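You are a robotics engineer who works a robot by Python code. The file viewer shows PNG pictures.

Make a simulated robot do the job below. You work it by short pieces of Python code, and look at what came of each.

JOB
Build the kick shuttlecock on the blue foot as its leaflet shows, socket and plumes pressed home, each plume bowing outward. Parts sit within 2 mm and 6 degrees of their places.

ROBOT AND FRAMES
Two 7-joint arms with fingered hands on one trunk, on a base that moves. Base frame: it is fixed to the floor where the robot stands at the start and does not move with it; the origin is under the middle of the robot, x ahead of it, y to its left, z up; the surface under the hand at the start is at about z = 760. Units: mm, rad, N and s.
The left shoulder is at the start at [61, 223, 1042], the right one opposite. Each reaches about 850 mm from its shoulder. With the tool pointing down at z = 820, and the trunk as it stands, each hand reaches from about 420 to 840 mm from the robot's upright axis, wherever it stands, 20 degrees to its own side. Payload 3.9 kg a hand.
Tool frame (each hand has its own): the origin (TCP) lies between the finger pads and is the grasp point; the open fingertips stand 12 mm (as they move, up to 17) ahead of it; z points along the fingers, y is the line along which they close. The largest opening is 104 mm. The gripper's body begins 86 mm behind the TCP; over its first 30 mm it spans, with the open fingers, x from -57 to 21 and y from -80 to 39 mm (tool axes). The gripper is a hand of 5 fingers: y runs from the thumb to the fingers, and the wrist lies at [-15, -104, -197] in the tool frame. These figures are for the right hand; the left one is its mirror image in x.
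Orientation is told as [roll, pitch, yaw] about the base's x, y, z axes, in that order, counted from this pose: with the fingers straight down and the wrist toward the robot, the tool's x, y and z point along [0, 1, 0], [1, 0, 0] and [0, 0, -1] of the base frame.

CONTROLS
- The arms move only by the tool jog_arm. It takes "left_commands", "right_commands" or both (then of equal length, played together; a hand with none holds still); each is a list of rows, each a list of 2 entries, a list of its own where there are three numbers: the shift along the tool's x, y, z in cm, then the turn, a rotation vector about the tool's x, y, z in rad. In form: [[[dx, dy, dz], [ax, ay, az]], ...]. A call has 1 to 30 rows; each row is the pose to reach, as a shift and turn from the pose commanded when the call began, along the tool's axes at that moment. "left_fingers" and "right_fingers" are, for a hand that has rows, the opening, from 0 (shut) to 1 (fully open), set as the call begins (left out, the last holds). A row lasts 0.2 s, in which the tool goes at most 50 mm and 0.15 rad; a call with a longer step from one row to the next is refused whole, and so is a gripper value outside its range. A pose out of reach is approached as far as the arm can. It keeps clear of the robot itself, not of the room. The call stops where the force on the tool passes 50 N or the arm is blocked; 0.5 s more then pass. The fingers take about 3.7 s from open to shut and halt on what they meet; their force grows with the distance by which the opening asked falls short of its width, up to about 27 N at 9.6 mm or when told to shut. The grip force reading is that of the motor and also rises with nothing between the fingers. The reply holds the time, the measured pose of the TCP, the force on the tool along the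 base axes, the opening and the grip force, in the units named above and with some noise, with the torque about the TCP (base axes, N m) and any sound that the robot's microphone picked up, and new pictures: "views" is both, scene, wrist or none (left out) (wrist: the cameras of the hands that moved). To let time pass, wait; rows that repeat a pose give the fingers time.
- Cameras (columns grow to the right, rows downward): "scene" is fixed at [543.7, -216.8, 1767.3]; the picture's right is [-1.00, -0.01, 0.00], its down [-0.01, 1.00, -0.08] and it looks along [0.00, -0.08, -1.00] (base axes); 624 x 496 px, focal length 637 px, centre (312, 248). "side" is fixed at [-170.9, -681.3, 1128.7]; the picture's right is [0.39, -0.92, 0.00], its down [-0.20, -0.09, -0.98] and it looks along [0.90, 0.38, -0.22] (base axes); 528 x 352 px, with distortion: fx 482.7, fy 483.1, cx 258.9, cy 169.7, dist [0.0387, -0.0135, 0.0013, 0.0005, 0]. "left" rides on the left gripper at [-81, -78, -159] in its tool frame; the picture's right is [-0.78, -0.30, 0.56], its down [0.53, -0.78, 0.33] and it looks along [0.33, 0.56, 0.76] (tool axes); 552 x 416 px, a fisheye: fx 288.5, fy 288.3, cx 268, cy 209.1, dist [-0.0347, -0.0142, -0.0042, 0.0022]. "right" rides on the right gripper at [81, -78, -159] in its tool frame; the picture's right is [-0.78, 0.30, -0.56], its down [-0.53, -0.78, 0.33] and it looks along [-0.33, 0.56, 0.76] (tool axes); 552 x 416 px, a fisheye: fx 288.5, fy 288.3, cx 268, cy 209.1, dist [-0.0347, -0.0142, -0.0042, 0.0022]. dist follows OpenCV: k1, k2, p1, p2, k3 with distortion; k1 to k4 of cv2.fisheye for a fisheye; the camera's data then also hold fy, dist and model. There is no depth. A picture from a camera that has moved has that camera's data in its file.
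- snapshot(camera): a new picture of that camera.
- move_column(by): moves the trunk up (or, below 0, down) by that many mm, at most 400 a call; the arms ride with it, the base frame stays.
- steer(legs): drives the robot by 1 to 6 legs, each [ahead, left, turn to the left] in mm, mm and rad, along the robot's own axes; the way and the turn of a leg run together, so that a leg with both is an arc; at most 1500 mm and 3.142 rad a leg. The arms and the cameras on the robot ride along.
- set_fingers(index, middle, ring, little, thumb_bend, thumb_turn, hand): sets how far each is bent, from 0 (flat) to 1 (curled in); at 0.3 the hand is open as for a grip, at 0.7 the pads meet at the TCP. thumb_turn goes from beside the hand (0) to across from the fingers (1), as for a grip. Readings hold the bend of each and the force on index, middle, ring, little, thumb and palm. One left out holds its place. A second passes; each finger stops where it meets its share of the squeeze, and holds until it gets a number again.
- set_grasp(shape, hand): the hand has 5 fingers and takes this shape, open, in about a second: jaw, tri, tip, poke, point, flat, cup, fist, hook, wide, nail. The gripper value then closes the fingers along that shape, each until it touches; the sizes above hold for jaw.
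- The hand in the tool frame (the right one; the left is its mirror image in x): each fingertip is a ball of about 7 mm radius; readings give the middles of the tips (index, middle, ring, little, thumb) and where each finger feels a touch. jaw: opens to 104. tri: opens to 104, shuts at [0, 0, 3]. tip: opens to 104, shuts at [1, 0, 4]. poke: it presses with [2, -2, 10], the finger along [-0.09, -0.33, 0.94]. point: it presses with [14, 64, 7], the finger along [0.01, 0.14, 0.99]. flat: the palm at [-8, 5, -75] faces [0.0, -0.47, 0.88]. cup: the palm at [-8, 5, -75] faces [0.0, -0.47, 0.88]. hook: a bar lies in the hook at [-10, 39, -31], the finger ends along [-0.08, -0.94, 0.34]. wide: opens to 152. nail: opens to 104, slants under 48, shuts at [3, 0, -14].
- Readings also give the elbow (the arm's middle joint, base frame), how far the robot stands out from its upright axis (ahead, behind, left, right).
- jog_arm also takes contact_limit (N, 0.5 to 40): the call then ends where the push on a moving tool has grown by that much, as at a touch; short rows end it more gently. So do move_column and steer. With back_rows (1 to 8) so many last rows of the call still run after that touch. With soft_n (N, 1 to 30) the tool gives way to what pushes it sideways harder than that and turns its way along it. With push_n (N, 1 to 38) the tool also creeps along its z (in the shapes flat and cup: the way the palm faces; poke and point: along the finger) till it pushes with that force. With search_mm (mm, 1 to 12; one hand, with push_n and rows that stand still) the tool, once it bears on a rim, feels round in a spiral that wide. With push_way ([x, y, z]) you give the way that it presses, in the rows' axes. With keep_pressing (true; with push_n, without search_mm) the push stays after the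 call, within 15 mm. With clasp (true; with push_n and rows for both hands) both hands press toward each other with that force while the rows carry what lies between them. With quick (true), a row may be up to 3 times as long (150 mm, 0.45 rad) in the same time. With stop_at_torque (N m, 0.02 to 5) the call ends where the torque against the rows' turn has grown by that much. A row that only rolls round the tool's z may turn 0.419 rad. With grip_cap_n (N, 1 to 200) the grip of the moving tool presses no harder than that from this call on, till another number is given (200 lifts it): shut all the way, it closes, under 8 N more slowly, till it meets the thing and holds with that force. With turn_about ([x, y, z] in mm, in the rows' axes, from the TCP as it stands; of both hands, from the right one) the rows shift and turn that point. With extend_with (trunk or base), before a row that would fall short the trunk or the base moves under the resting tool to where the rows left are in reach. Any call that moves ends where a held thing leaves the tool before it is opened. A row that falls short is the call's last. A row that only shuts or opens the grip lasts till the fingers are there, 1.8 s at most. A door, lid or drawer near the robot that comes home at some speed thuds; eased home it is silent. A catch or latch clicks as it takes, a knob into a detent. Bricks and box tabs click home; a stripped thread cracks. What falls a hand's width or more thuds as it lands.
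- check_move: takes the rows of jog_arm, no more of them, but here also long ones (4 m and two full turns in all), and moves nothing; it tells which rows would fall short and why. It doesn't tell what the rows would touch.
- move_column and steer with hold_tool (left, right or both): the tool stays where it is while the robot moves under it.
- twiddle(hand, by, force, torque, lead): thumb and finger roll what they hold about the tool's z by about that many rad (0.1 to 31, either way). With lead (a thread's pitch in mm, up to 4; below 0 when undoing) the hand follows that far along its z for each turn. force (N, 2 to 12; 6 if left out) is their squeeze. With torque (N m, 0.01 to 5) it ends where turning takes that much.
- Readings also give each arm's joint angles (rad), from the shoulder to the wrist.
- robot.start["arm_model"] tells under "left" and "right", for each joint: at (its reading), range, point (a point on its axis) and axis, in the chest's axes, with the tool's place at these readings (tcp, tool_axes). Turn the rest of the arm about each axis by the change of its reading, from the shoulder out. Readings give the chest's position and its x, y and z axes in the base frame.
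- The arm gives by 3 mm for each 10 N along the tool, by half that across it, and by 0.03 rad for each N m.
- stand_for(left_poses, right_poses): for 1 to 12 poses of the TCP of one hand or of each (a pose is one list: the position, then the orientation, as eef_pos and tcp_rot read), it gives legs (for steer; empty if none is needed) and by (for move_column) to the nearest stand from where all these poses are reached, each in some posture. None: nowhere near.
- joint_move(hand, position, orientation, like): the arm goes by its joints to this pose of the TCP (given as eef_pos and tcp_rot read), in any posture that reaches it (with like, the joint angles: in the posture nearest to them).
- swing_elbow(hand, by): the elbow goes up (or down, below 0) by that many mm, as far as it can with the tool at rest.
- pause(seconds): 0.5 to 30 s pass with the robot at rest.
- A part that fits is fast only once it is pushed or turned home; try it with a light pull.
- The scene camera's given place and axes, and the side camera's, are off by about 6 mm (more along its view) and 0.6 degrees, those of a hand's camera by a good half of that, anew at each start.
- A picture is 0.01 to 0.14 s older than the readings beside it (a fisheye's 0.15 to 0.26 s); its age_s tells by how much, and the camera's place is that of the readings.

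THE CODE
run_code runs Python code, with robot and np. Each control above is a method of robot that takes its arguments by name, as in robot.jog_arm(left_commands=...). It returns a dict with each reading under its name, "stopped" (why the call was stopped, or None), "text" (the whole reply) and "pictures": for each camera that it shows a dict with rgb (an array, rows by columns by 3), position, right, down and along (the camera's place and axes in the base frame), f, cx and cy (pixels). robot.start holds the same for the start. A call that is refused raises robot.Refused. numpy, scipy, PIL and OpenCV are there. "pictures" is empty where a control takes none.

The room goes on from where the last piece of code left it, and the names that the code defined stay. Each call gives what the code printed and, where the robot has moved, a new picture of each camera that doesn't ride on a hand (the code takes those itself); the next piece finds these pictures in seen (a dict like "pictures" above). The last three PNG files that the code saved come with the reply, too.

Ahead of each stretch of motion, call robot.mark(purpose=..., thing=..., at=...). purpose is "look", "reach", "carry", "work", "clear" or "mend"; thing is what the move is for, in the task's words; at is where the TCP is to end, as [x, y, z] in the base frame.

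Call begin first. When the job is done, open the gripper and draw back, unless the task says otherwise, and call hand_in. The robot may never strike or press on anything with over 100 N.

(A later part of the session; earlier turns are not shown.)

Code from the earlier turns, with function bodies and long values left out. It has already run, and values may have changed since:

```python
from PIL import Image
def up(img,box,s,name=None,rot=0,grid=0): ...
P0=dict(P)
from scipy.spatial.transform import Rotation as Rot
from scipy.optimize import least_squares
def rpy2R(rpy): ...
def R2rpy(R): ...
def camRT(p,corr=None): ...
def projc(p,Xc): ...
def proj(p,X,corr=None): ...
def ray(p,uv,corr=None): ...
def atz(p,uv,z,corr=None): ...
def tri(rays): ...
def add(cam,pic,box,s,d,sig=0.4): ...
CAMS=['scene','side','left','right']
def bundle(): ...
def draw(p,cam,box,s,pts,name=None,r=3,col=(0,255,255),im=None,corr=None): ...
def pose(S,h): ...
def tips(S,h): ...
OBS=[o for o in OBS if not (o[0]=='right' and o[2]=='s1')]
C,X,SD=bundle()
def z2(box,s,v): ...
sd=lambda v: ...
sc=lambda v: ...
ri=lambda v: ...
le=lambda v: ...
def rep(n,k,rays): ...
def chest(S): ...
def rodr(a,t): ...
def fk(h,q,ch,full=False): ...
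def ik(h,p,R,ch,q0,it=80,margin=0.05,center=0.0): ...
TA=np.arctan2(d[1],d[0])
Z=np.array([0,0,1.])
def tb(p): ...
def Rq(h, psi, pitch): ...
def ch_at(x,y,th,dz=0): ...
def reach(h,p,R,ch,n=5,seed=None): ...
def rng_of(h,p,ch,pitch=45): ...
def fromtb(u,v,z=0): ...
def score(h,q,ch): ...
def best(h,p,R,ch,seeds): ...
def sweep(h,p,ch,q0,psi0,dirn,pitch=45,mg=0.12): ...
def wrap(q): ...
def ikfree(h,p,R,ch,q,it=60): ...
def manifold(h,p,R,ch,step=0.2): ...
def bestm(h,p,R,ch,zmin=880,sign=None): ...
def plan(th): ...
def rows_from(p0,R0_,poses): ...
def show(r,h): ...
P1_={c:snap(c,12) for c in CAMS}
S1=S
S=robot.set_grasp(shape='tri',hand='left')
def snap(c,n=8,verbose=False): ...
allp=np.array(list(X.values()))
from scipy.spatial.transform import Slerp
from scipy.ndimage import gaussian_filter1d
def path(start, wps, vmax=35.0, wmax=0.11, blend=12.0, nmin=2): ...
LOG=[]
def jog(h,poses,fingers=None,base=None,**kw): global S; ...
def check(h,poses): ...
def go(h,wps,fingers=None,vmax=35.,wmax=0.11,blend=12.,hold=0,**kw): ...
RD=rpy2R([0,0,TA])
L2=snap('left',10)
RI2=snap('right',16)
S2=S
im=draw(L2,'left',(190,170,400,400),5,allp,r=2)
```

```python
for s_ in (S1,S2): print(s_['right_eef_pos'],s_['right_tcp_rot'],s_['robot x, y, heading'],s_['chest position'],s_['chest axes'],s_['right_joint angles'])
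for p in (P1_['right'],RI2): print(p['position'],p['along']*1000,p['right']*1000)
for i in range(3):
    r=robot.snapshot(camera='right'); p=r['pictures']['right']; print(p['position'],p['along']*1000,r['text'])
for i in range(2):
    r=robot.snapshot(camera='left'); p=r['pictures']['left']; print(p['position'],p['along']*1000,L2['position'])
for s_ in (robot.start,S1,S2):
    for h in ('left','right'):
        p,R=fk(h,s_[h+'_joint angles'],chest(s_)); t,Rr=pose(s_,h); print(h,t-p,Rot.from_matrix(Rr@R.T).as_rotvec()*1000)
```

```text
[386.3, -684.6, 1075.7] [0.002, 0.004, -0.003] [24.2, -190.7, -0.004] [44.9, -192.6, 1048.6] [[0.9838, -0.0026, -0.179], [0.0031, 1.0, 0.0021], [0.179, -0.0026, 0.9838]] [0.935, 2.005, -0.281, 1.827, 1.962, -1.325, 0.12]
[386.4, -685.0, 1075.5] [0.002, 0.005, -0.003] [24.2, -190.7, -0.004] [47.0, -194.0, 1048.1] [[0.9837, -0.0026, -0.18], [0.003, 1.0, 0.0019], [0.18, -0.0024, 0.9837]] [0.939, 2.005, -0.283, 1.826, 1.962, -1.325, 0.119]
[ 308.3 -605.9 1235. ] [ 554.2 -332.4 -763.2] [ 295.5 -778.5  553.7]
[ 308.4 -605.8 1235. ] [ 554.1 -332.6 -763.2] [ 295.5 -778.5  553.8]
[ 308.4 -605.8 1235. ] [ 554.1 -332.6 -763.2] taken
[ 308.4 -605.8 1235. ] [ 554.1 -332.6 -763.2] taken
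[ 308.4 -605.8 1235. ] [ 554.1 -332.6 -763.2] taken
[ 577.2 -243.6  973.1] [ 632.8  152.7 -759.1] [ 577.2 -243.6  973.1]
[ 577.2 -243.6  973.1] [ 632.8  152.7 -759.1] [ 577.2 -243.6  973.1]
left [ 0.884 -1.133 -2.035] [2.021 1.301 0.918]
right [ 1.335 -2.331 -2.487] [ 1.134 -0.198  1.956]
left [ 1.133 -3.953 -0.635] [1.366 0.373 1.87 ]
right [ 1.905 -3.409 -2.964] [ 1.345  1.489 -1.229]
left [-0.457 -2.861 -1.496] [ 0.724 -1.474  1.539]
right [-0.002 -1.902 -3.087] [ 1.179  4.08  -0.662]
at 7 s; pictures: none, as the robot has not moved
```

```python
add('left',L2,(440,250),7,dict(post=(572,454),B=(177,703)),0.6)
add('left',L2,(400,0),5,dict(Lbr=(215,73),s1=(486,283)))
MOUNT={'left':(np.array([-80.7,-78.4,-159.2]),Rot.from_rotvec([-0.6730,-0.6722,-2.5074]).as_matrix()),
       'right':(np.array([80.7,-78.4,-159.2]),Rot.from_rotvec([-0.6730,0.6722,2.5074]).as_matrix())}
def toolpic(h,p=None):
    q=dict(p if p is not None else P0[h]); t,R=MOUNT[h]; q.update(position=t,right=R[:,0],down=R[:,1],along=R[:,2]); return q
KN=[]
def addk(cam,pic,box,s,lst,sig):
    for Xk,v in lst: KN.append((cam,pic,np.array(Xk,float),np.array(box)+np.array(v)/s,sig))
ft=np.array(S2['left_fingertips'])
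addk('left',toolpic('left'),(190,170),5,[(ft[0],(382,216)),(ft[1],(289,277)),(ft[4],(501,706))],0.8)
ft=np.array([[6.2,58.2,2.9],[-11.2,58.7,3.7],[-28.2,59.3,0.3],[-43,57,-19],[0.2,-59.2,2.3]])
addk('right',toolpic('right'),(200,160),5,[(ft[0],(384,169)),(ft[1],(464,226)),(ft[2],(556,269)),(ft[4],(157,929))],1.0)
tp=tips(robot.start,'right')
addk('side',P0['side'],(250,50),9,[(tp[0],(478,566)),(tp[1],(598,578)),(tp[2],(714,556)),(tp[3],(816,418)),(tp[4],(219,650))],1.5)
def bundle(verbose=True):
    from collections import Counter
    cnt=Counter(o[2] for o in OBS); names=[k for k in cnt if cnt[k]>1]
    X0=np.array([tri([ray(o[1],o[3],C[o[0]]) for o in OBS if o[2]==k]) for k in names])
    views={}
    for o in OBS:
        if o[2] in names: views.setdefault(id(o[1]),(o[0],o[1],[]))[2].append(o)
    vs=[(c,p,np.array([names.index(o[2]) for o in l]),np.array([o[3] for o in l]),np.array([o[4] for o in l])[:,None]) for c,p,l in views.values()]
    nv=len(vs)
    def f(x):
        Cc=x[:24].reshape(4,6);N=x[24:24+6*nv].reshape(nv,6);XX=x[24+6*nv:].reshape(-1,3);res=[]
        for (c,p,idx,uv,sg),n in zip(vs,N):
            res.append(((proj(p,XX[idx],Cc[CAMS.index(c)]+n)-uv)/sg).ravel())
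        for c,p,Xk,uv,sg in KN: res.append((proj(p,Xk,Cc[CAMS.index(c)])[0]-uv)/sg)
        for (c,p,idx,uv,sg),n in zip(vs,N):
            k=1 if c in('left','right') else 0.01
            res.append(n/(np.array([.8,.8,.8,.002,.002,.002])*k))
        for i in range(4):
            s=1 if i<2 else 0.55
            res.append(Cc[i]/(np.array([3.5,3.5,6,.007,.007,.007])*s))
        for grp in (['c1','c2','c3','c4'],['s1','s2','s3','s4','P1','P2','P3','P4'],['A','B','b1','b2','sb1','sb2']):
            z=np.array([XX[names.index(k)][2] for k in grp]); res.append((z-z.mean())/0.3)
        return np.concatenate(res)
    s=least_squares(f,np.r_[np.zeros(24+6*nv),X0.ravel()],loss='soft_l1',x_scale='jac')
    sd=np.sqrt(np.diag(np.linalg.inv(s.jac.T@s.jac)))
    N=s.x[24:24+6*nv].reshape(nv,6)
    if verbose:
        print('rms',np.sqrt(np.mean(s.fun**2)),'max',np.abs(s.fun).max(),'sd',sd[24+6*nv:][:3])
        for i,c in enumerate(CAMS): print(c,s.x[6*i:6*i+3],np.degrees(s.x[6*i+3:6*i+6]))
        for v,n in zip(vs,N): print(' view',v[0],n[:3],n[3:]*1000)
    for v,n in zip(vs,N): v[1]['corr']=s.x[:24].reshape(4,6)[CAMS.index(v[0])]+n
    return dict(zip(CAMS,s.x[:24].reshape(4,6))),dict(zip(names,s.x[24+6*nv:].reshape(-1,3)))
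C,X=bundle()
for k in ['post','yel','gry','grn','sock','c1','P1','P2','P3','P4','A']: print(k,X[k])
def tool_from_pic(h,p,corr=None):
    Rc,tc=camRT(p,p.get('corr',C[h]) if corr is None else corr); Rm,tm=camRT(toolpic(h),C[h])
    R=Rc@Rm.T; return tc-R@tm,R
t,R=tool_from_pic('left',L2); print(t,R2rpy(R),S2['left_eef_pos'],S2['left_tcp_rot']); print('yel in tool',R.T@(X['yel']-t))
```

```text
rms 0.46523112345250756 max 1.8209889444145921 sd [1.058 0.767 1.599]
scene [ 1.252 -2.028  4.323] [ 0.354  0.568 -0.287]
side [ 0.067 -2.412  2.734] [ 0.73  -0.136  0.085]
left [2.057 0.198 2.571] [-0.289  0.082  0.113]
right [ 1.35  -0.872  0.979] [-0.12  -0.025  0.139]
 view scene [ 0. -0.  0.] [ 0.  0. -0.]
 view side [-0.  0.  0.] [-0. -0. -0.]
 view left [-0.122  0.346 -0.388] [-0.387  0.724 -0.713]
 view right [ 0.766 -0.236  0.039] [-0.035  0.973 -0.084]
 view left [-0.228  0.012  0.048] [ 0.386  0.19  -0.151]
 view right [-0.081  0.145 -0.229] [-0.356 -1.025  0.063]
 view left [ 0.463 -0.596  0.658] [-0.657 -1.011  1.312]
post [ 529.189 -280.316  784.971]
yel [ 674.583 -192.938  783.753]
gry [ 694.655 -129.495  779.578]
grn [ 631.458 -110.408  783.186]
sock [ 627.226 -154.995  793.294]
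c1 [ 692.11  -226.472  767.396]
P1 [ 489.538 -422.127  778.125]
P2 [ 526.412 -471.58   778.17 ]
P3 [ 585.156 -451.846  778.132]
P4 [ 621.859 -501.354  778.109]
A [ 516.179 -320.991  763.058]
[ 677.25  -190.372  813.812] [ 0.003 -0.003 -0.303] [677.6, -191.4, 813.5] [0.001, -0.004, -0.303]
yel in tool [-3.332 -1.871 30.044]
at 7 s; pictures: none, as the robot has not moved
```

```python
from scipy.ndimage import map_coordinates
def circ(c,r,n=Z,N=72,ref=None):
    n=np.array(n,float)/np.linalg.norm(n); a=np.array([1,0,0.]) if ref is None else ref; a=a-n*(a@n); a/=np.linalg.norm(a); b=np.cross(n,a)
    t=np.linspace(0,2*np.pi,N,endpoint=False); d=np.outer(np.cos(t),a)+np.outer(np.sin(t),b)
    return np.array(c)+r*d,d
def samp(img,uv): return np.stack([map_coordinates(img[...,k].astype(float),[uv[...,1]-0.5,uv[...,0]-0.5],order=1,mode='nearest') for k in range(3)],-1)
def sil(p,corr,c,r,h,n=Z,N=72):
    # silhouette of a disc with top centre c, thickness h
    pts,d=circ(c,r,n,N); t=camRT(p,corr)[1]; near=((t-pts)*d).sum(1)>0
    pts=pts-np.outer(near,np.array(n)/np.linalg.norm(n))*h
    return pts,d,near
def edges(p,corr,pts,d,n,w,feat=None):
    uv=proj(p,pts,corr); tg=proj(p,pts+0.1*np.cross(n,d),corr)-uv; nr=np.c_[tg[:,1],-tg[:,0]]; nr/=np.linalg.norm(nr,axis=1)[:,None]
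    nr*=np.sign(((proj(p,pts+0.1*d,corr)-uv)*nr).sum(1))[:,None]
    s=np.arange(-w-1,w+1.01,0.1); I=samp(p['rgb'],uv[:,None]+s[None,:,None]*nr[:,None])
    if feat is None: g=np.linalg.norm(gaussian_filter1d(I,6,axis=1,order=1),axis=2)*10
    else: g=-gaussian_filter1d(feat(I),6,axis=1,order=1)*10
    g[:,:10]=0;g[:,-10:]=0
    k=g.argmax(1); return uv+s[k][:,None]*nr,nr,g.max(1)*((k>10)&(k<len(s)-11))
def fitdisc(p,corr,c,r,h,free='xyr',n=Z,w=4,feat=None,thr=4,mask=None,axes=None):
    axes=np.eye(3) if axes is None else axes
    x=dict(x=0,y=0,z=0,r=r,h=h,a=0,b=0); n=np.array(n,float); c=np.array(c,float)
    def model(x):
        nn=n+x['a']*axes[0]+x['b']*axes[1]; nn/=np.linalg.norm(nn)
        return c+np.array([x['x'],x['y'],x['z']])@axes,nn
    for it,ww in enumerate([w,w,max(2,w/2),2,1.5]):
        cc,nn=model(x); pts,d,near=sil(p,corr,cc,x['r'],x['h'],nn); e,nr,g=edges(p,corr,pts,d,nn,ww,feat); ok=g>thr
        if mask is not None: ok&=mask(pts,d,near)
        def f(v):
            y=dict(x); y.update(zip(free,v)); cc,nn=model(y)
            return ((proj(p,sil(p,corr,cc,y['r'],y['h'],nn)[0],corr)-e)*nr).sum(1)[ok]
        s=least_squares(f,[x[k] for k in free],loss='cauchy',f_scale=0.3); x.update(zip(free,s.x))
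    cc,nn=model(x)
    return dict(c=cc,r=round(x['r'],2),h=round(x['h'],2),n=nn,med=np.median(np.abs(s.fun)).round(2),N=int(ok.sum()))
cr=L2['corr']
fy=fitdisc(L2,cr,X['yel'],19.5,0); print('yel top',fy)
fg=fitdisc(L2,cr,X['grn'],15.5,4,'xyrh'); print('grn',fg)
fs=fitdisc(L2,cr,X['sock'],9,0,w=2); print('sock',fs)
ff=fitdisc(L2,cr,fs['c']-[0,0,23],12,0,'zr',w=3,mask=lambda p,d,n:n); print('flange',ff)
for nm,p in [('L2',L2),('L1',P1_['left']),('L0',P0['left']),('sc',P0['scene'])]:
    print(nm,'foot',fitdisc(p,p['corr'],X['post']-[0,0,18],20,0,w=3),'\n   nest',fitdisc(p,p['corr'],X['post']-[0,0,21],32,0,w=3))
for k,r_ in [('yel',19.5),('gry',17),('grn',15.5)]: print(k,fitdisc(P0['scene'],P0['scene']['corr'],X[k],r_,0,w=2))
pts=np.r_[circ(X['post']-[0,0,18],20,N=24)[0],circ(X['post']-[0,0,21],32,N=24)[0],circ(X['yel'],19.5,N=24)[0],circ(X['gry'],17,N=24)[0],circ(X['grn'],15.5,N=24)[0],circ(X['sock'],9,N=12)[0],[X['post']]]
draw(P0['side'],'side',(130,220,250,300),10,pts,'a.png',r=1);
```

```text
yel top {'c': array([ 674.83 , -192.622,  783.753]), 'r': np.float64(19.14), 'h': 0, 'n': array([0., 0., 1.]), 'med': np.float64(0.11), 'N': 72}
grn {'c': array([ 631.438, -109.225,  783.186]), 'r': np.float64(14.93), 'h': np.float64(4.43), 'n': array([0., 0., 1.]), 'med': np.float64(0.11), 'N': 72}
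sock {'c': array([ 626.917, -154.956,  793.294]), 'r': np.float64(8.49), 'h': 0, 'n': array([0., 0., 1.]), 'med': np.float64(0.1), 'N': 70}
flange {'c': array([ 626.917, -154.956,  770.426]), 'r': np.float64(11.89), 'h': 0, 'n': array([0., 0., 1.]), 'med': np.float64(0.1), 'N': 33}
L2 foot {'c': array([ 529.31 , -279.857,  766.971]), 'r': np.float64(20.49), 'h': 0, 'n': array([0., 0., 1.]), 'med': np.float64(0.1), 'N': 72} 
   nest {'c': array([ 528.686, -280.304,  763.971]), 'r': np.float64(31.98), 'h': 0, 'n': array([0., 0., 1.]), 'med': np.float64(0.1), 'N': 65}
L1 foot {'c': array([ 527.931, -280.457,  766.971]), 'r': np.float64(20.66), 'h': 0, 'n': array([0., 0., 1.]), 'med': np.float64(0.1), 'N': 72} 
   nest {'c': array([ 528.859, -280.147,  763.971]), 'r': np.float64(31.91), 'h': 0, 'n': array([0., 0., 1.]), 'med': np.float64(0.11), 'N': 72}
L0 foot {'c': array([ 528.27 , -279.271,  766.971]), 'r': np.float64(20.71), 'h': 0, 'n': array([0., 0., 1.]), 'med': np.float64(0.1), 'N': 72} 
   nest {'c': array([ 529.171, -280.484,  763.971]), 'r': np.float64(31.74), 'h': 0, 'n': array([0., 0., 1.]), 'med': np.float64(0.1), 'N': 71}
sc foot {'c': array([ 528.859, -279.874,  766.971]), 'r': np.float64(20.7), 'h': 0, 'n': array([0., 0., 1.]), 'med': np.float64(0.11), 'N': 72} 
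   nest {'c': array([ 528.91 , -280.057,  763.971]), 'r': np.float64(32.01), 'h': 0, 'n': array([0., 0., 1.]), 'med': np.float64(0.1), 'N': 72}
yel {'c': array([ 674.706, -192.605,  783.753]), 'r': np.float64(19.01), 'h': 0, 'n': array([0., 0., 1.]), 'med': np.float64(0.1), 'N': 72}
gry {'c': array([ 694.559, -129.616,  779.578]), 'r': np.float64(16.54), 'h': 0, 'n': array([0., 0., 1.]), 'med': np.float64(0.1), 'N': 72}
grn {'c': array([ 631.004, -110.109,  783.186]), 'r': np.float64(14.95), 'h': 0, 'n': array([0., 0., 1.]), 'med': np.float64(0.11), 'N': 72}
at 7 s; pictures: a.png
```

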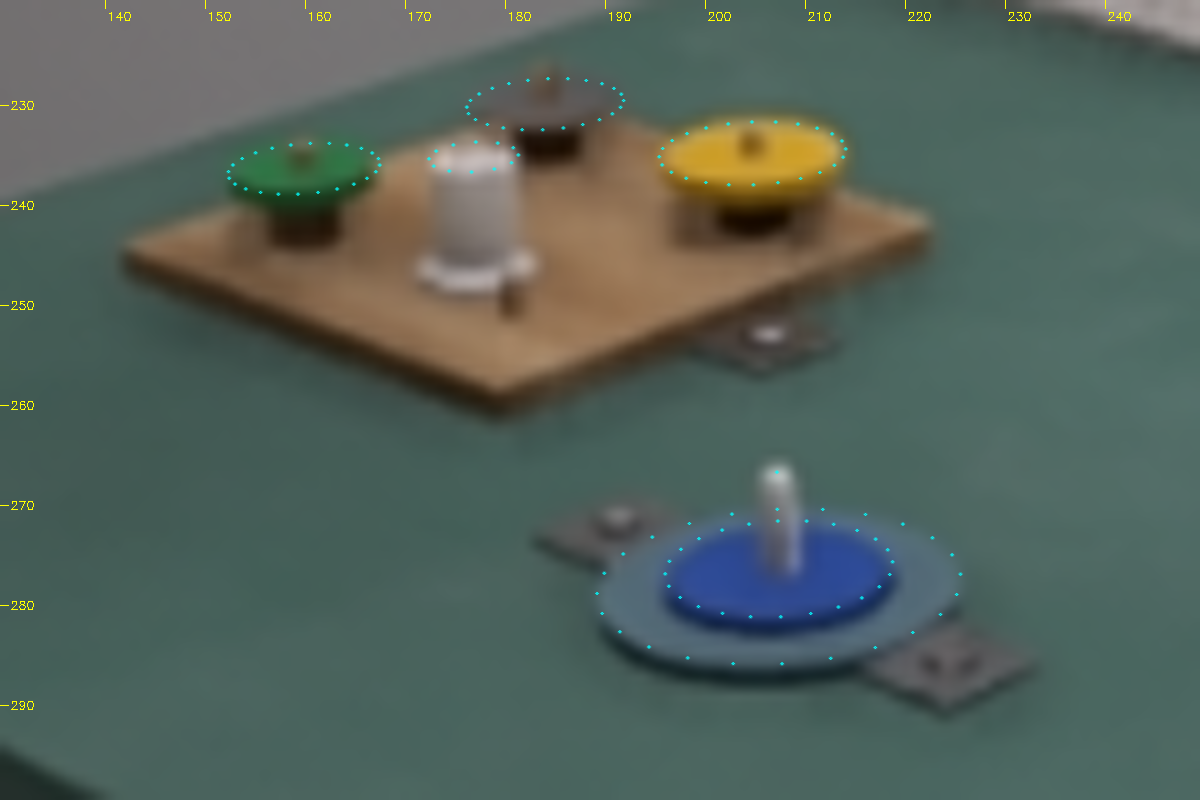

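```python
def gob(h,base,wps,fingers=None,vmax=35.,wmax=0.11,blend=12.,hold=0,**kw):
    ps=path(base,wps,vmax,wmax,blend); ps+=[ps[-1]]*hold
    assert len(ps)<=30,len(ps)
    return jog(h,ps,fingers,base=base,**kw)
def still(h,n=1,fingers=None,**kw):
    b=pose(S,h); return jog(h,[b]*n,fingers,base=b,**kw)
def brief(h):
    print('t',S['clock'],'stop:',S['stopped'],'| pos',S[h+'_eef_pos'],'rot',S[h+'_tcp_rot'],'F',S[h+'_ft_force'],'w',S[h+'_grip_width'],'g',S[h+'_grasp_force'],'ff',S[h+'_finger forces'],'elbow',S[h+'_elbow'])
    print('   tips',S[h+'_fingertips'],{k:S[k] for k in S if k not in robot.start and 'allow a turn' not in k})
b=tool_from_pic('left',L2)
gob('left',b,[(np.array([674.8,-192.7,785.9]),RD)],vmax=12)
brief('left')
L3=snap('left',6)
still('left',1,fingers=0.0,grip_cap_n=6)
brief('left')
L4=snap('left',6)
Image.fromarray(np.hstack([up(L3['rgb'],(200,180,350,350),4),up(L4['rgb'],(200,180,350,350),4)])).save('a.png')
```

```text
t 8.1 stop: None | pos [674.7, -192.8, 788.4] rot [0.001, 0.007, -0.306] F [-0.3, 0.1, 0.4] w 57.9 g 0.0 ff [0.0, 0.0, 0.0, 0.1, 0.1, 0.0] elbow [400.0, 97.4, 971.5]
   tips [[-9.2, 35.6, 3.8], [9.3, 36.1, 4.7], [24.7, -7.7, -54.5], [36.3, -8.3, -61.5], [-0.3, -37.2, 3.4]] {}
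t 10.1 stop: None | pos [674.9, -192.9, 788.4] rot [0.001, 0.007, -0.306] F [1.6, -0.5, -0.4] w 30.4 g 6.0 ff [3.4, 3.4, 0.0, 0.0, 4.8, 0.1] elbow [400.0, 97.4, 971.5]
   tips [[-9.1, 22.9, 3.7], [9.6, 22.6, 4.2], [25.6, -6.9, -60.3], [36.2, -6.6, -65.1], [0.0, -24.0, 3.6]] {'left_mean force': [0.78, -0.16, 0.1], 'left_touch': [[-8.3, 18.8, 3.5], [7.2, 17.8, 4.4], None, None, [-0.5, -17.7, 4.5]], 'right_mean force': [-0.18, 0.09, -0.11]}
at 10 s; pictures: scene, side, a.png
```

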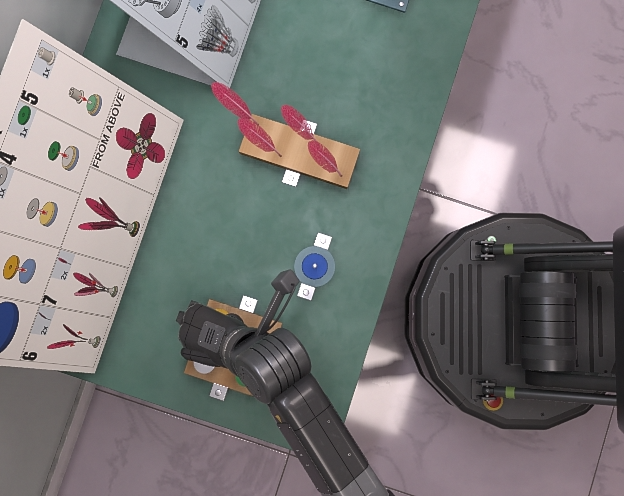

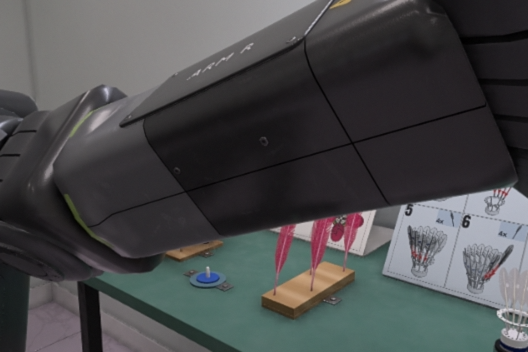

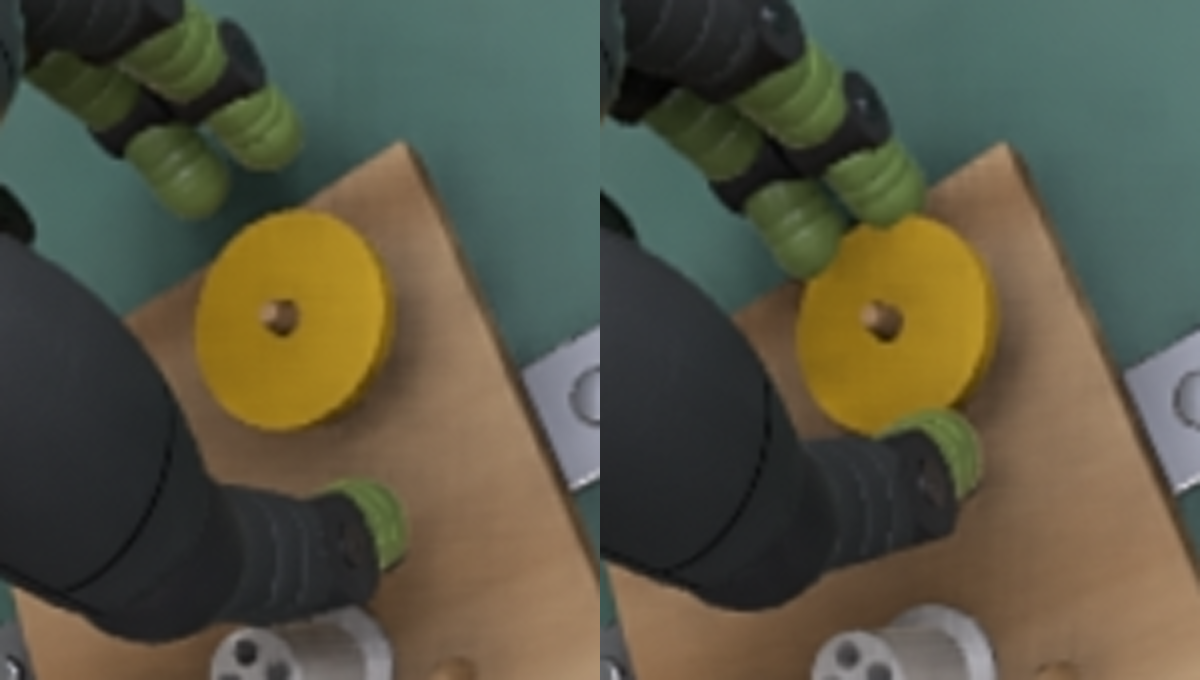

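```python
TL=toolpic('left')
def inhand(p,c,r,h,free='xyz',**kw):
    q=toolpic('left',p); return fitdisc(q,C['left'],c,r,h,free,n=[0,0,-1],**kw)
nofing=lambda p,d,n:(np.abs(d[:,1])<0.68)
print(inhand(L3,[0,0,4.5],19.05,4,'xyzh'))
print(inhand(L4,[0,0,4.5],19.05,4,'xyz',mask=nofing))
t,R=tool_from_pic('left',L4); print(t,R2rpy(R))
POST=np.array([529.0,-280.1,785.3])
robot.mark(purpose='carry',thing='yellow disc',at=[529,-280,775])
p0,_=pose(S,'left')
ps=path(pose(S,'left'),[(p0+[0,0,10],pose(S,'left')[1])],vmax=8,nmin=2)
ps+=path(ps[-1],[(p0+[0,0,34],RD),(POST+[10,6,36],RD),(POST+[0,0,17],RD)],vmax=30,blend=8)
jog('left',ps); brief('left')
L5=snap('left',8)
up(L5['rgb'],(200,180,400,380),5,'a.png',grid=10);
```

```text
{'c': array([-0.019,  1.507,  3.77 ]), 'r': 19.05, 'h': np.float64(0.17), 'n': array([ 0.,  0., -1.]), 'med': np.float64(0.1), 'N': 72}
{'c': array([ 3.858,  5.236, 10.461]), 'r': 19.05, 'h': 4, 'n': array([ 0.,  0., -1.]), 'med': np.float64(0.28), 'N': 33}
[ 674.293 -192.483  788.118] [ 0.003  0.006 -0.305]
t 11.4 stop: stopped in row 5 (left hand): the held thing left the tool; the commanded pose is now the measured one | pos [674.5, -191.7, 803.3] rot [-0.002, 0.004, -0.305] F [1.5, -0.9, 1.0] w 27.5 g 5.0 ff [1.6, 0.4, 0.0, 0.0, 0.0, 0.0] elbow [400.3, 97.8, 978.9]
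   tips [[-8.6, 18.1, 2.4], [8.6, 17.9, 3.7], [24.5, -4.6, -64.5], [37.1, -6.3, -69.9], [-1.0, -16.6, 1.0]] {'left_touch': [[-7.3, 15.4, 7.6], [6.9, 14.1, 7.0], None, None, None], 'stopped in row 5 (left hand)': 'the held thing left the tool; the commanded pose is now the measured one'}
at 13 s; pictures: scene, side, a.png
```

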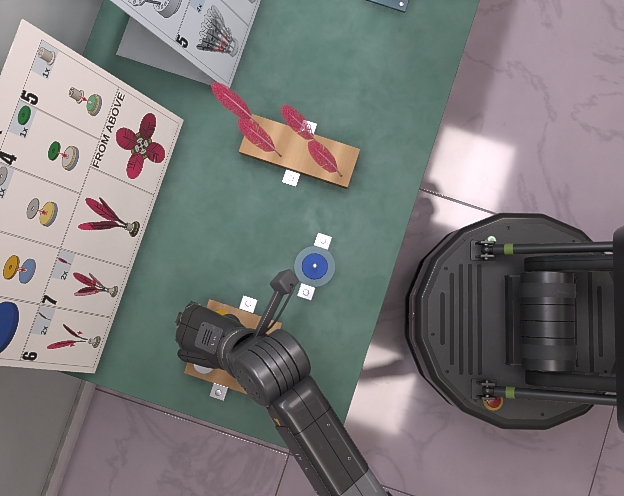

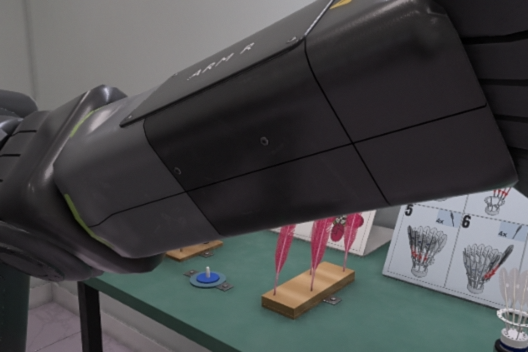

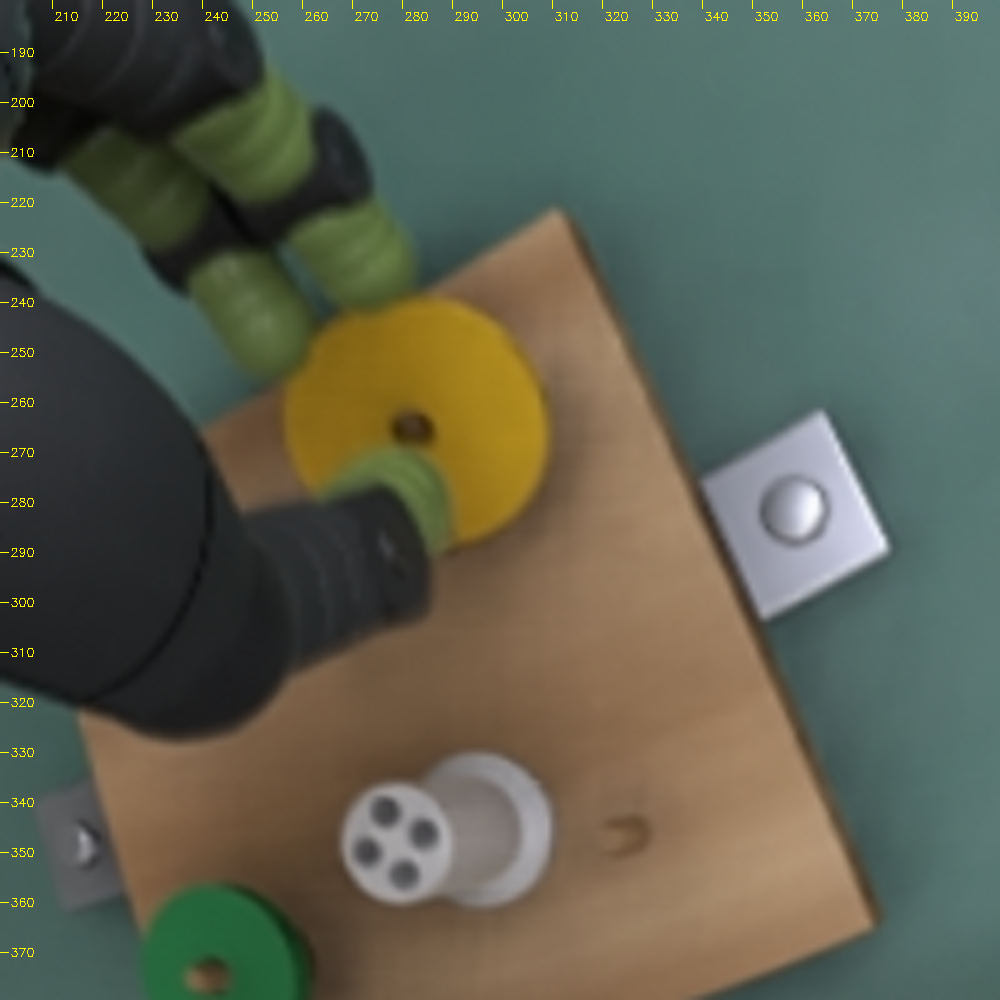

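```python
L6=snap('left',8); RI6=snap('right',24); SD6=snap('side',4)
up(L6['rgb'],(200,180,400,380),5,'a.png',grid=10)
Image.fromarray(np.vstack([up(RI6['rgb'],(10,10,110,90),8),up(RI2['rgb'],(10,10,110,90),8)])).save('b.png')
up(L6['rgb'],(0,0,552,416),2,'c.png',grid=50);
```

```text
at 20 s; pictures: a.png, b.png, c.png
```

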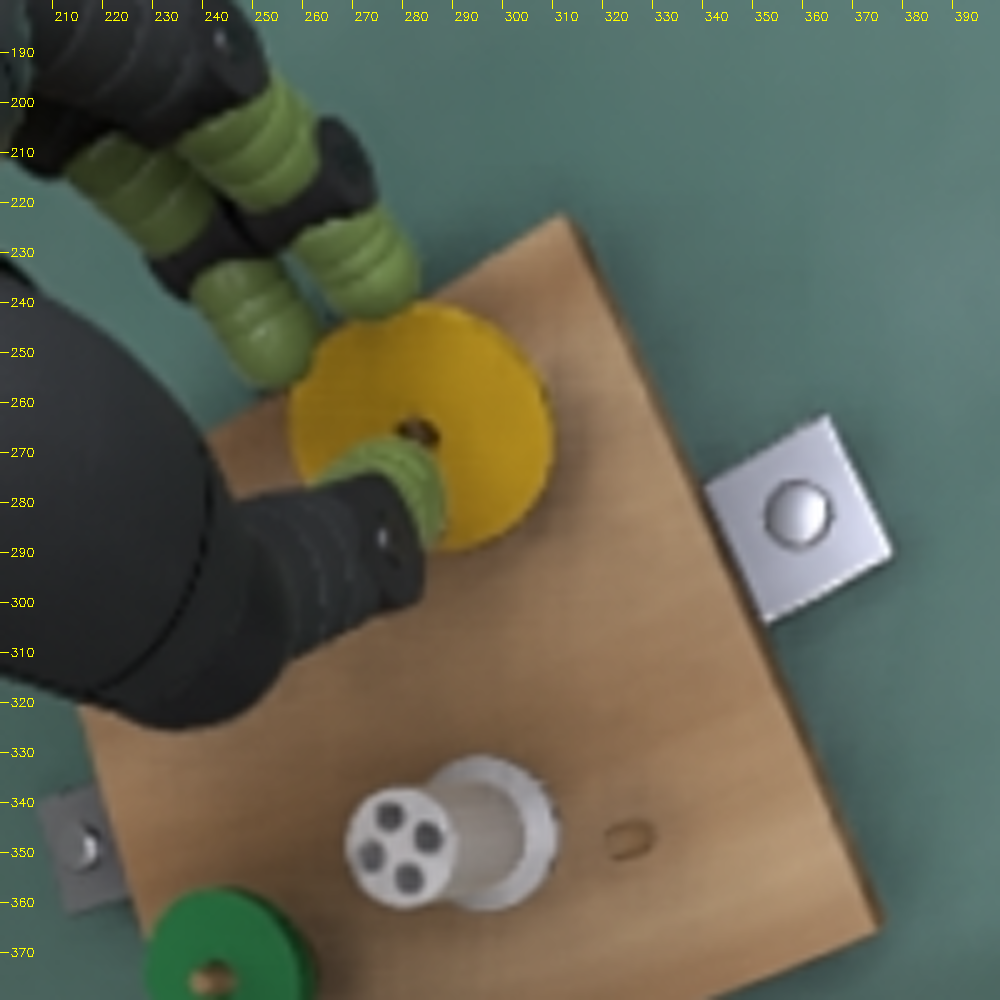

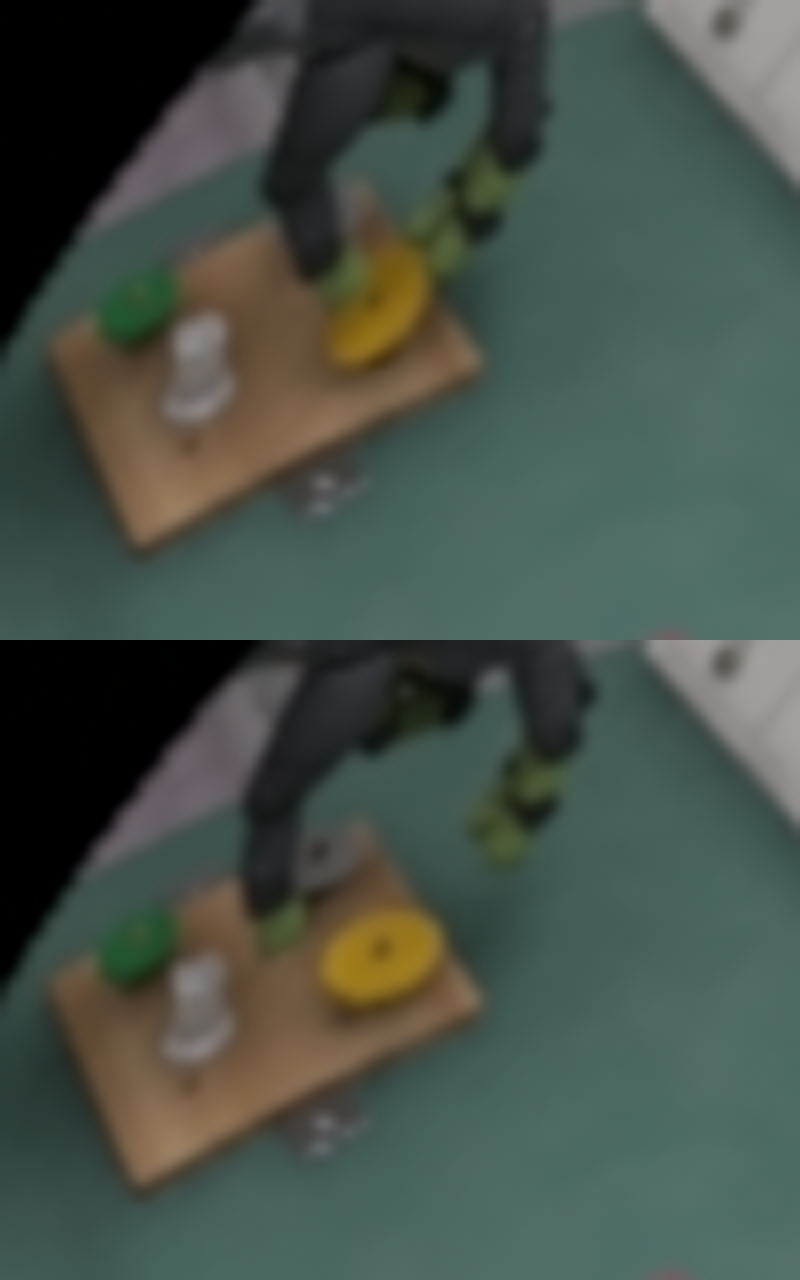

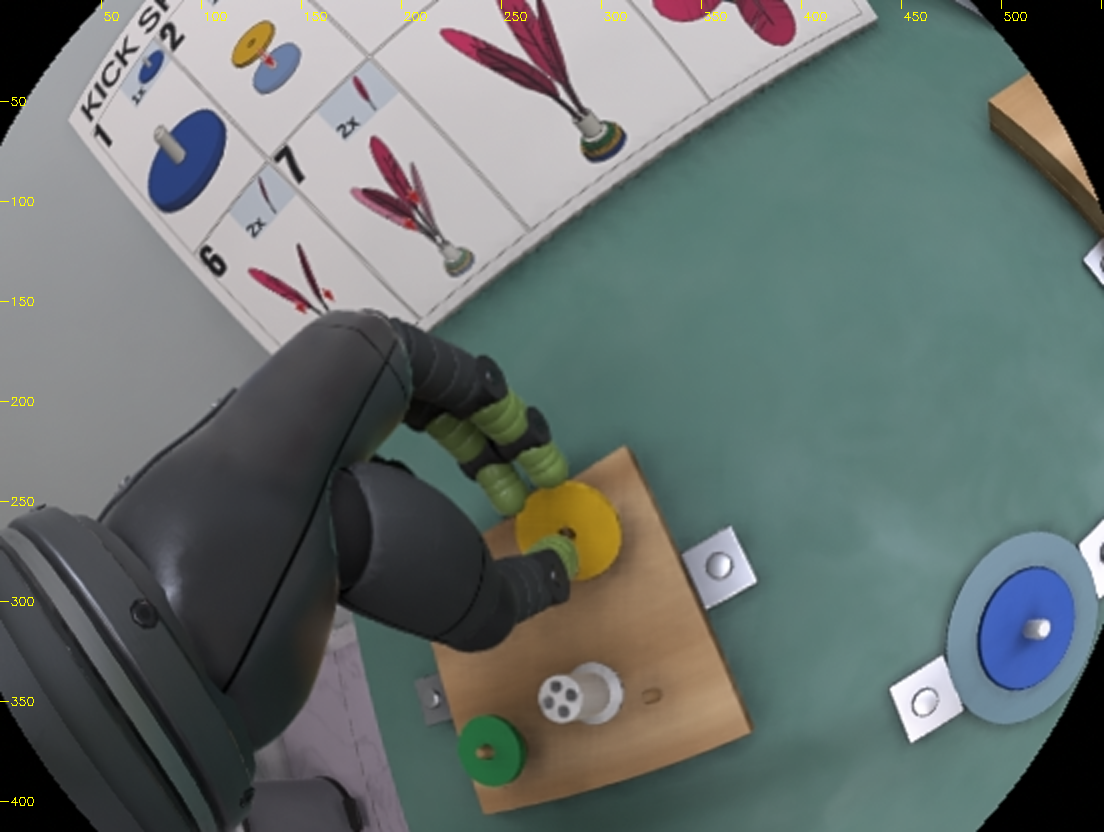

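```python
CMD={'left':pose(S,'left'),'right':pose(S,'right')}
def jog(h,poses,fingers=None,base=None,**kw):
    global S
    p0,R_=base if base is not None else CMD[h]
    rows=rows_from(p0,R_,poses); a={h+'_commands':rows}
    if fingers is not None: a[h+'_fingers']=fingers
    S=robot.jog_arm(**a,**kw)
    pc,Rc=CMD[h]
    if S['stopped'] or 'push_n' in kw or 'soft_n' in kw: CMD[h]=pose(S,h)
    else: CMD[h]=(pc+Rc@np.array(rows[-1][0])*10,Rc@Rot.from_rotvec(rows[-1][1]).as_matrix())
    LOG.append(({k:v for k,v in S.items() if k!='pictures'},h,CMD[h])); return S
def go(h,wps,fingers=None,vmax=35.,wmax=0.11,blend=12.,hold=0,**kw): return gob(h,CMD[h],wps,fingers,vmax,wmax,blend,hold,**kw)
def brief(h):
    t,R=pose(S,h)
    print('t',S['clock'],'stop:',S['stopped'],'| pos',S[h+'_eef_pos'],'rot',S[h+'_tcp_rot'],'err',(t-CMD[h][0]).round(1),(Rot.from_matrix(R@CMD[h][1].T).as_rotvec()*1000).round(),'F',S[h+'_ft_force'],'w',S[h+'_grip_width'],'g',S[h+'_grasp_force'],'ff',S[h+'_finger forces'],'elbow',S[h+'_elbow'])
    print('   q',S[h+'_joint angles'],'tips',[S[h+'_fingertips'][i] for i in (0,1,4)],{k:S[k] for k in S if k not in robot.start and 'allow a turn' not in k})
robot.mark(purpose='mend',thing='yellow disc',at=[675,-193,786])
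c0=CMD['left']
ps=[(c0[0]+[0,0,-1],c0[1]),(c0[0]+[0,0,-2],c0[1]),(c0[0]+[0,0,-3],c0[1]),(c0[0]+[0,0,-5],c0[1])]
ps+=path(ps[-1],[(np.array([675.3,-193.0,785.3]),RD)],vmax=6)
jog('left',ps,fingers=0.5); brief('left')
L7=snap('left',4)
print(inhand(L7,[0,0.5,2],19.05,0,'xyz'),inhand(L7,[0,0.5,2],19.05,0,'xyzab'))
t,R=tool_from_pic('left',L7); print(t,R2rpy(R))
up(L7['rgb'],(200,180,400,380),4,'a.png',grid=10);
```

```text
t 22.1 stop: None | pos [676.6, -193.7, 786.0] rot [0.004, 0.0, -0.306] err [ 1.3 -0.7  0.7] [ 4. -1. -2.] F [-0.7, 0.9, -0.2] w 51.9 g 0.1 ff [0.1, 0.1, 0.0, 0.1, 0.0, 0.0] elbow [398.2, 97.1, 968.0]
   q [1.506, 0.26, -1.36, 1.285, 0.869, -1.15, 0.766] tips [[-9.0, 32.4, 4.3], [9.6, 32.8, 3.5], [-0.3, -33.9, 2.8]] {}
{'c': array([0.104, 0.134, 1.644]), 'r': 19.05, 'h': 0, 'n': array([ 0.,  0., -1.]), 'med': np.float64(0.1), 'N': 72} {'c': array([0.127, 0.143, 1.674]), 'r': 19.05, 'h': 0, 'n': array([ 0.001, -0.   , -1.   ]), 'med': np.float64(0.1), 'N': 72}
[ 674.341 -193.633  785.455] [ 0.004 -0.    -0.305]
at 22 s; pictures: scene, side, a.png
```

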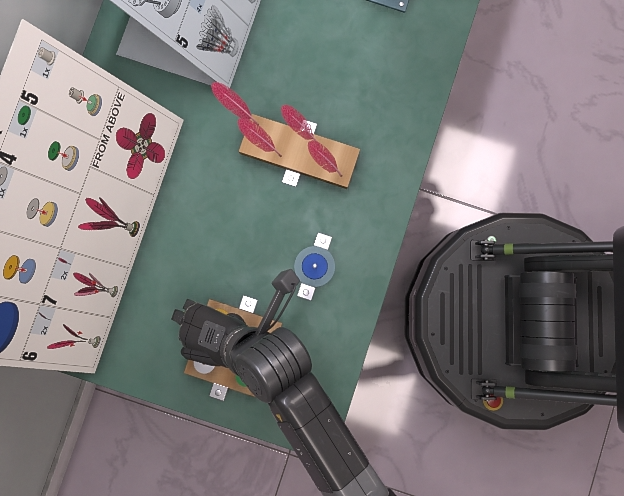

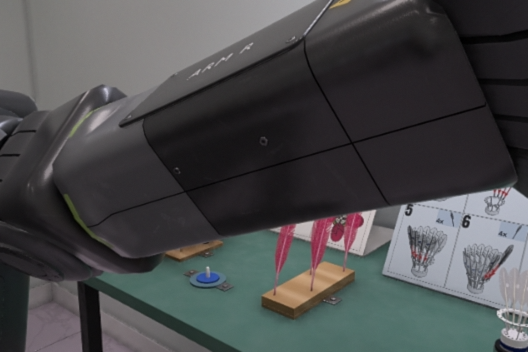

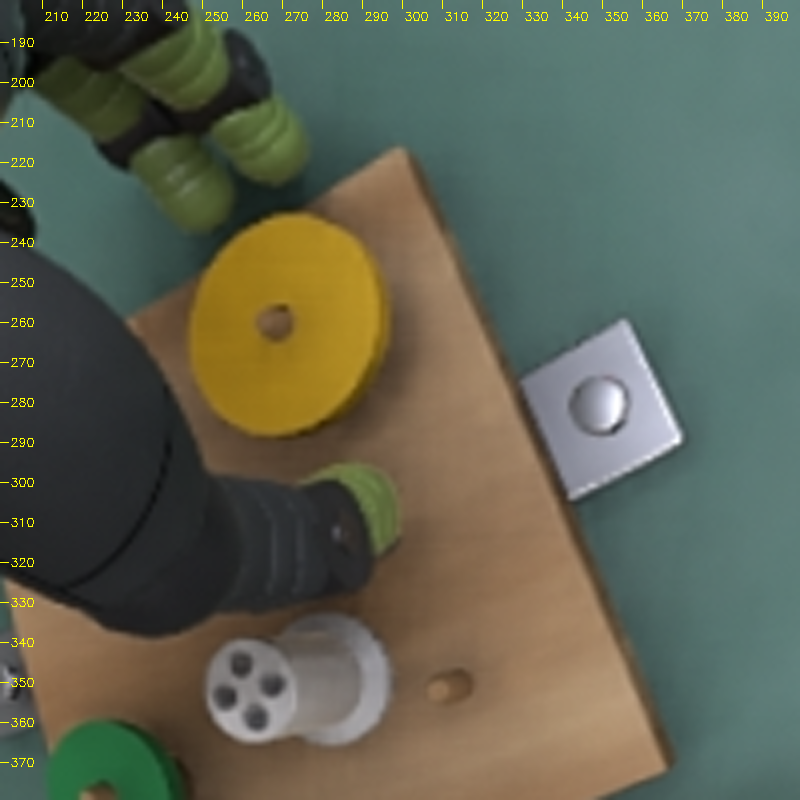

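```python
still('left',1,fingers=0.0,grip_cap_n=6); brief('left')
robot.mark(purpose='carry',thing='yellow disc',at=[529,-280,775])
c0=CMD['left']
jog('left',[(c0[0]+[0,0,dz],c0[1]) for dz in (1.5,3.5,6,9,13)]); brief('left')
L8=snap('left',4)
print(inhand(L8,[0,0.5,2],19.05,0,'xyz',mask=nofing),inhand(L8,[0,0.5,2],19.05,0,'xyzab'))
t,R=tool_from_pic('left',L8); print(t,R2rpy(R))
up(L8['rgb'],(200,180,400,380),4,'a.png',grid=10);
```

```text
t 23.9 stop: None | pos [676.9, -194.1, 785.9] rot [0.004, 0.0, -0.306] err [ 1.6 -1.1  0.6] [ 4. -1. -2.] F [1.0, -0.6, -0.6] w 31.6 g 5.9 ff [3.6, 3.3, 0.1, 0.1, 6.0, 0.0] elbow [398.2, 97.1, 968.0]
   q [1.506, 0.26, -1.36, 1.285, 0.869, -1.15, 0.766] tips [[-9.1, 20.3, 3.8], [8.5, 22.3, 3.8], [-0.2, -24.8, 2.8]] {'left_mean force': [-0.02, 0.03, -0.01], 'left_touch': [[-6.0, 17.7, 4.2], [5.9, 16.7, 4.6], None, None, [-1.3, -18.7, 3.4]], 'right_mean force': [-0.22, 0.0, 0.1]}
t 25.3 stop: None | pos [676.0, -195.8, 798.7] rot [0.004, 0.0, -0.306] err [ 0.7 -2.8  0.4] [ 4. -1. -2.] F [0.6, 0.4, 0.2] w 31.0 g 5.9 ff [3.0, 3.1, 0.0, 0.0, 6.0, 0.0] elbow [403.1, 95.5, 975.4]
   q [1.525, 0.26, -1.347, 1.29, 0.883, -1.173, 0.759] tips [[-9.1, 20.3, 3.8], [8.5, 22.3, 3.8], [1.0, -23.6, 2.5]] {'left_touch': [[-6.7, 17.2, 3.7], [6.0, 17.0, 3.9], None, None, [0.0, -18.9, 3.7]]}
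{'c': array([-2.338, -2.888, -2.008]), 'r': 19.05, 'h': 0, 'n': array([ 0.,  0., -1.]), 'med': np.float64(0.22), 'N': 34} {'c': array([ 0.277, -0.514,  1.869]), 'r': 19.05, 'h': 0, 'n': array([-0.003,  0.033, -0.999]), 'med': np.float64(0.28), 'N': 68}
[ 676.066 -194.07   797.817] [ 0.005 -0.002 -0.304]
at 25 s; pictures: scene, side, a.png
```

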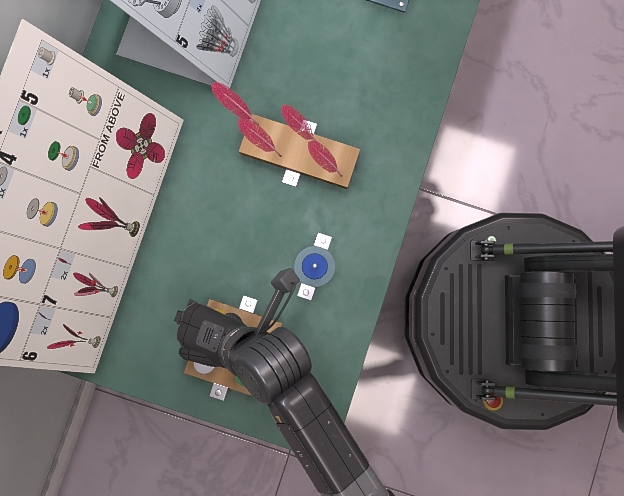

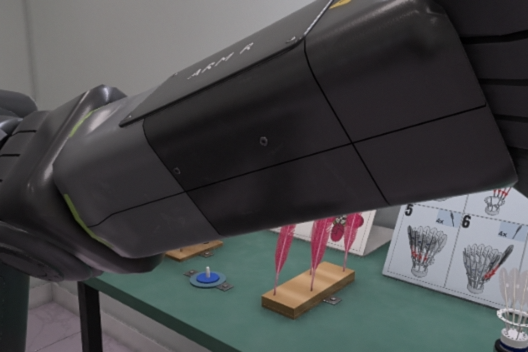

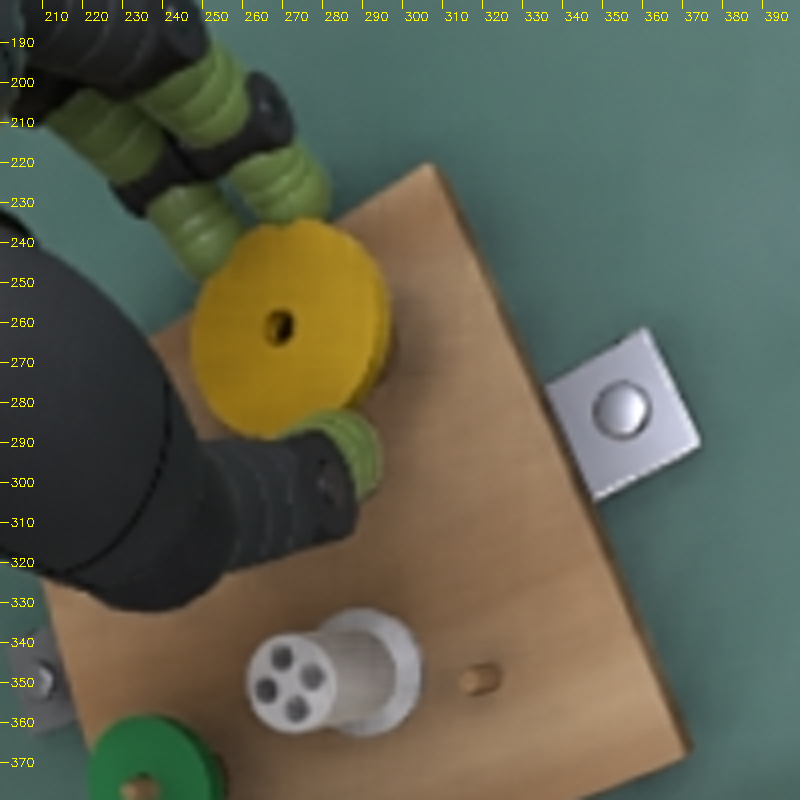

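```python
c0=CMD['left']
go('left',[(c0[0]+[-10,-6,16],RD),(POST+[14,8,30],RD),(POST+[0.5,-0.3,11.5],RD)],vmax=30,blend=8); brief('left')
L9=snap('left',8)
def locate(p,verbose=True):
    cr=C['left']
    a=fitdisc(p,cr,[POST[0],POST[1],763.5],31.95,0,'xy',w=4,feat=lambda I:(I[...,2]-I[...,1])*1.0,thr=2)
    t,R=tool_from_pic('left',p)
    if verbose: print('nest',a,'tool',t,R2rpy(R))
    return a['c'],t,R
nc,t,R=locate(L9)
print(inhand(L9,[0,-0.5,1.8],19.05,0,'xy'))
pts=np.r_[circ(nc,31.95,N=36)[0],[X[k] for k in ['A','B','c1','c2','b1','s1','s2','sb1','P1','P3']],[POST]]
draw(L9,'left',(190,190,390,360),6,pts,'a.png',r=1.5)
draw(L9,'left',(0,0,552,416),2,pts,'b.png',r=1.5);
```

```text
t 26.9 stop: stopped in row 7 (left hand): the held thing left the tool; the commanded pose is now the measured one | pos [561.7, -260.7, 813.5] rot [0.002, -0.004, -0.305] err [0. 0. 0.] [0. 0. 0.] F [-0.1, 0.0, 0.1] w 18.3 g 0.0 ff [0.1, 0.1, 0.0, 0.0, 0.1, 0.0] elbow [401.3, 79.4, 971.6]
   q [1.52, 0.211, -1.386, 1.665, 0.775, -1.429, 1.11] tips [[-9.3, 16.2, 3.9], [8.8, 14.0, 4.4], [-0.1, -16.8, 3.0]] {'stopped in row 7 (left hand)': 'the held thing left the tool; the commanded pose is now the measured one'}
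nest {'c': array([ 527.665, -281.357,  763.5  ]), 'r': 31.95, 'h': 0, 'n': array([0., 0., 1.]), 'med': np.float64(0.2), 'N': 71} tool [ 561.24  -260.589  813.845] [ 0.005  0.    -0.306]
{'c': array([3.435, 1.349, 1.8  ]), 'r': 19.05, 'h': 0, 'n': array([ 0.,  0., -1.]), 'med': np.float64(0.78), 'N': 36}
at 27 s; pictures: scene, side, a.png, b.png
```

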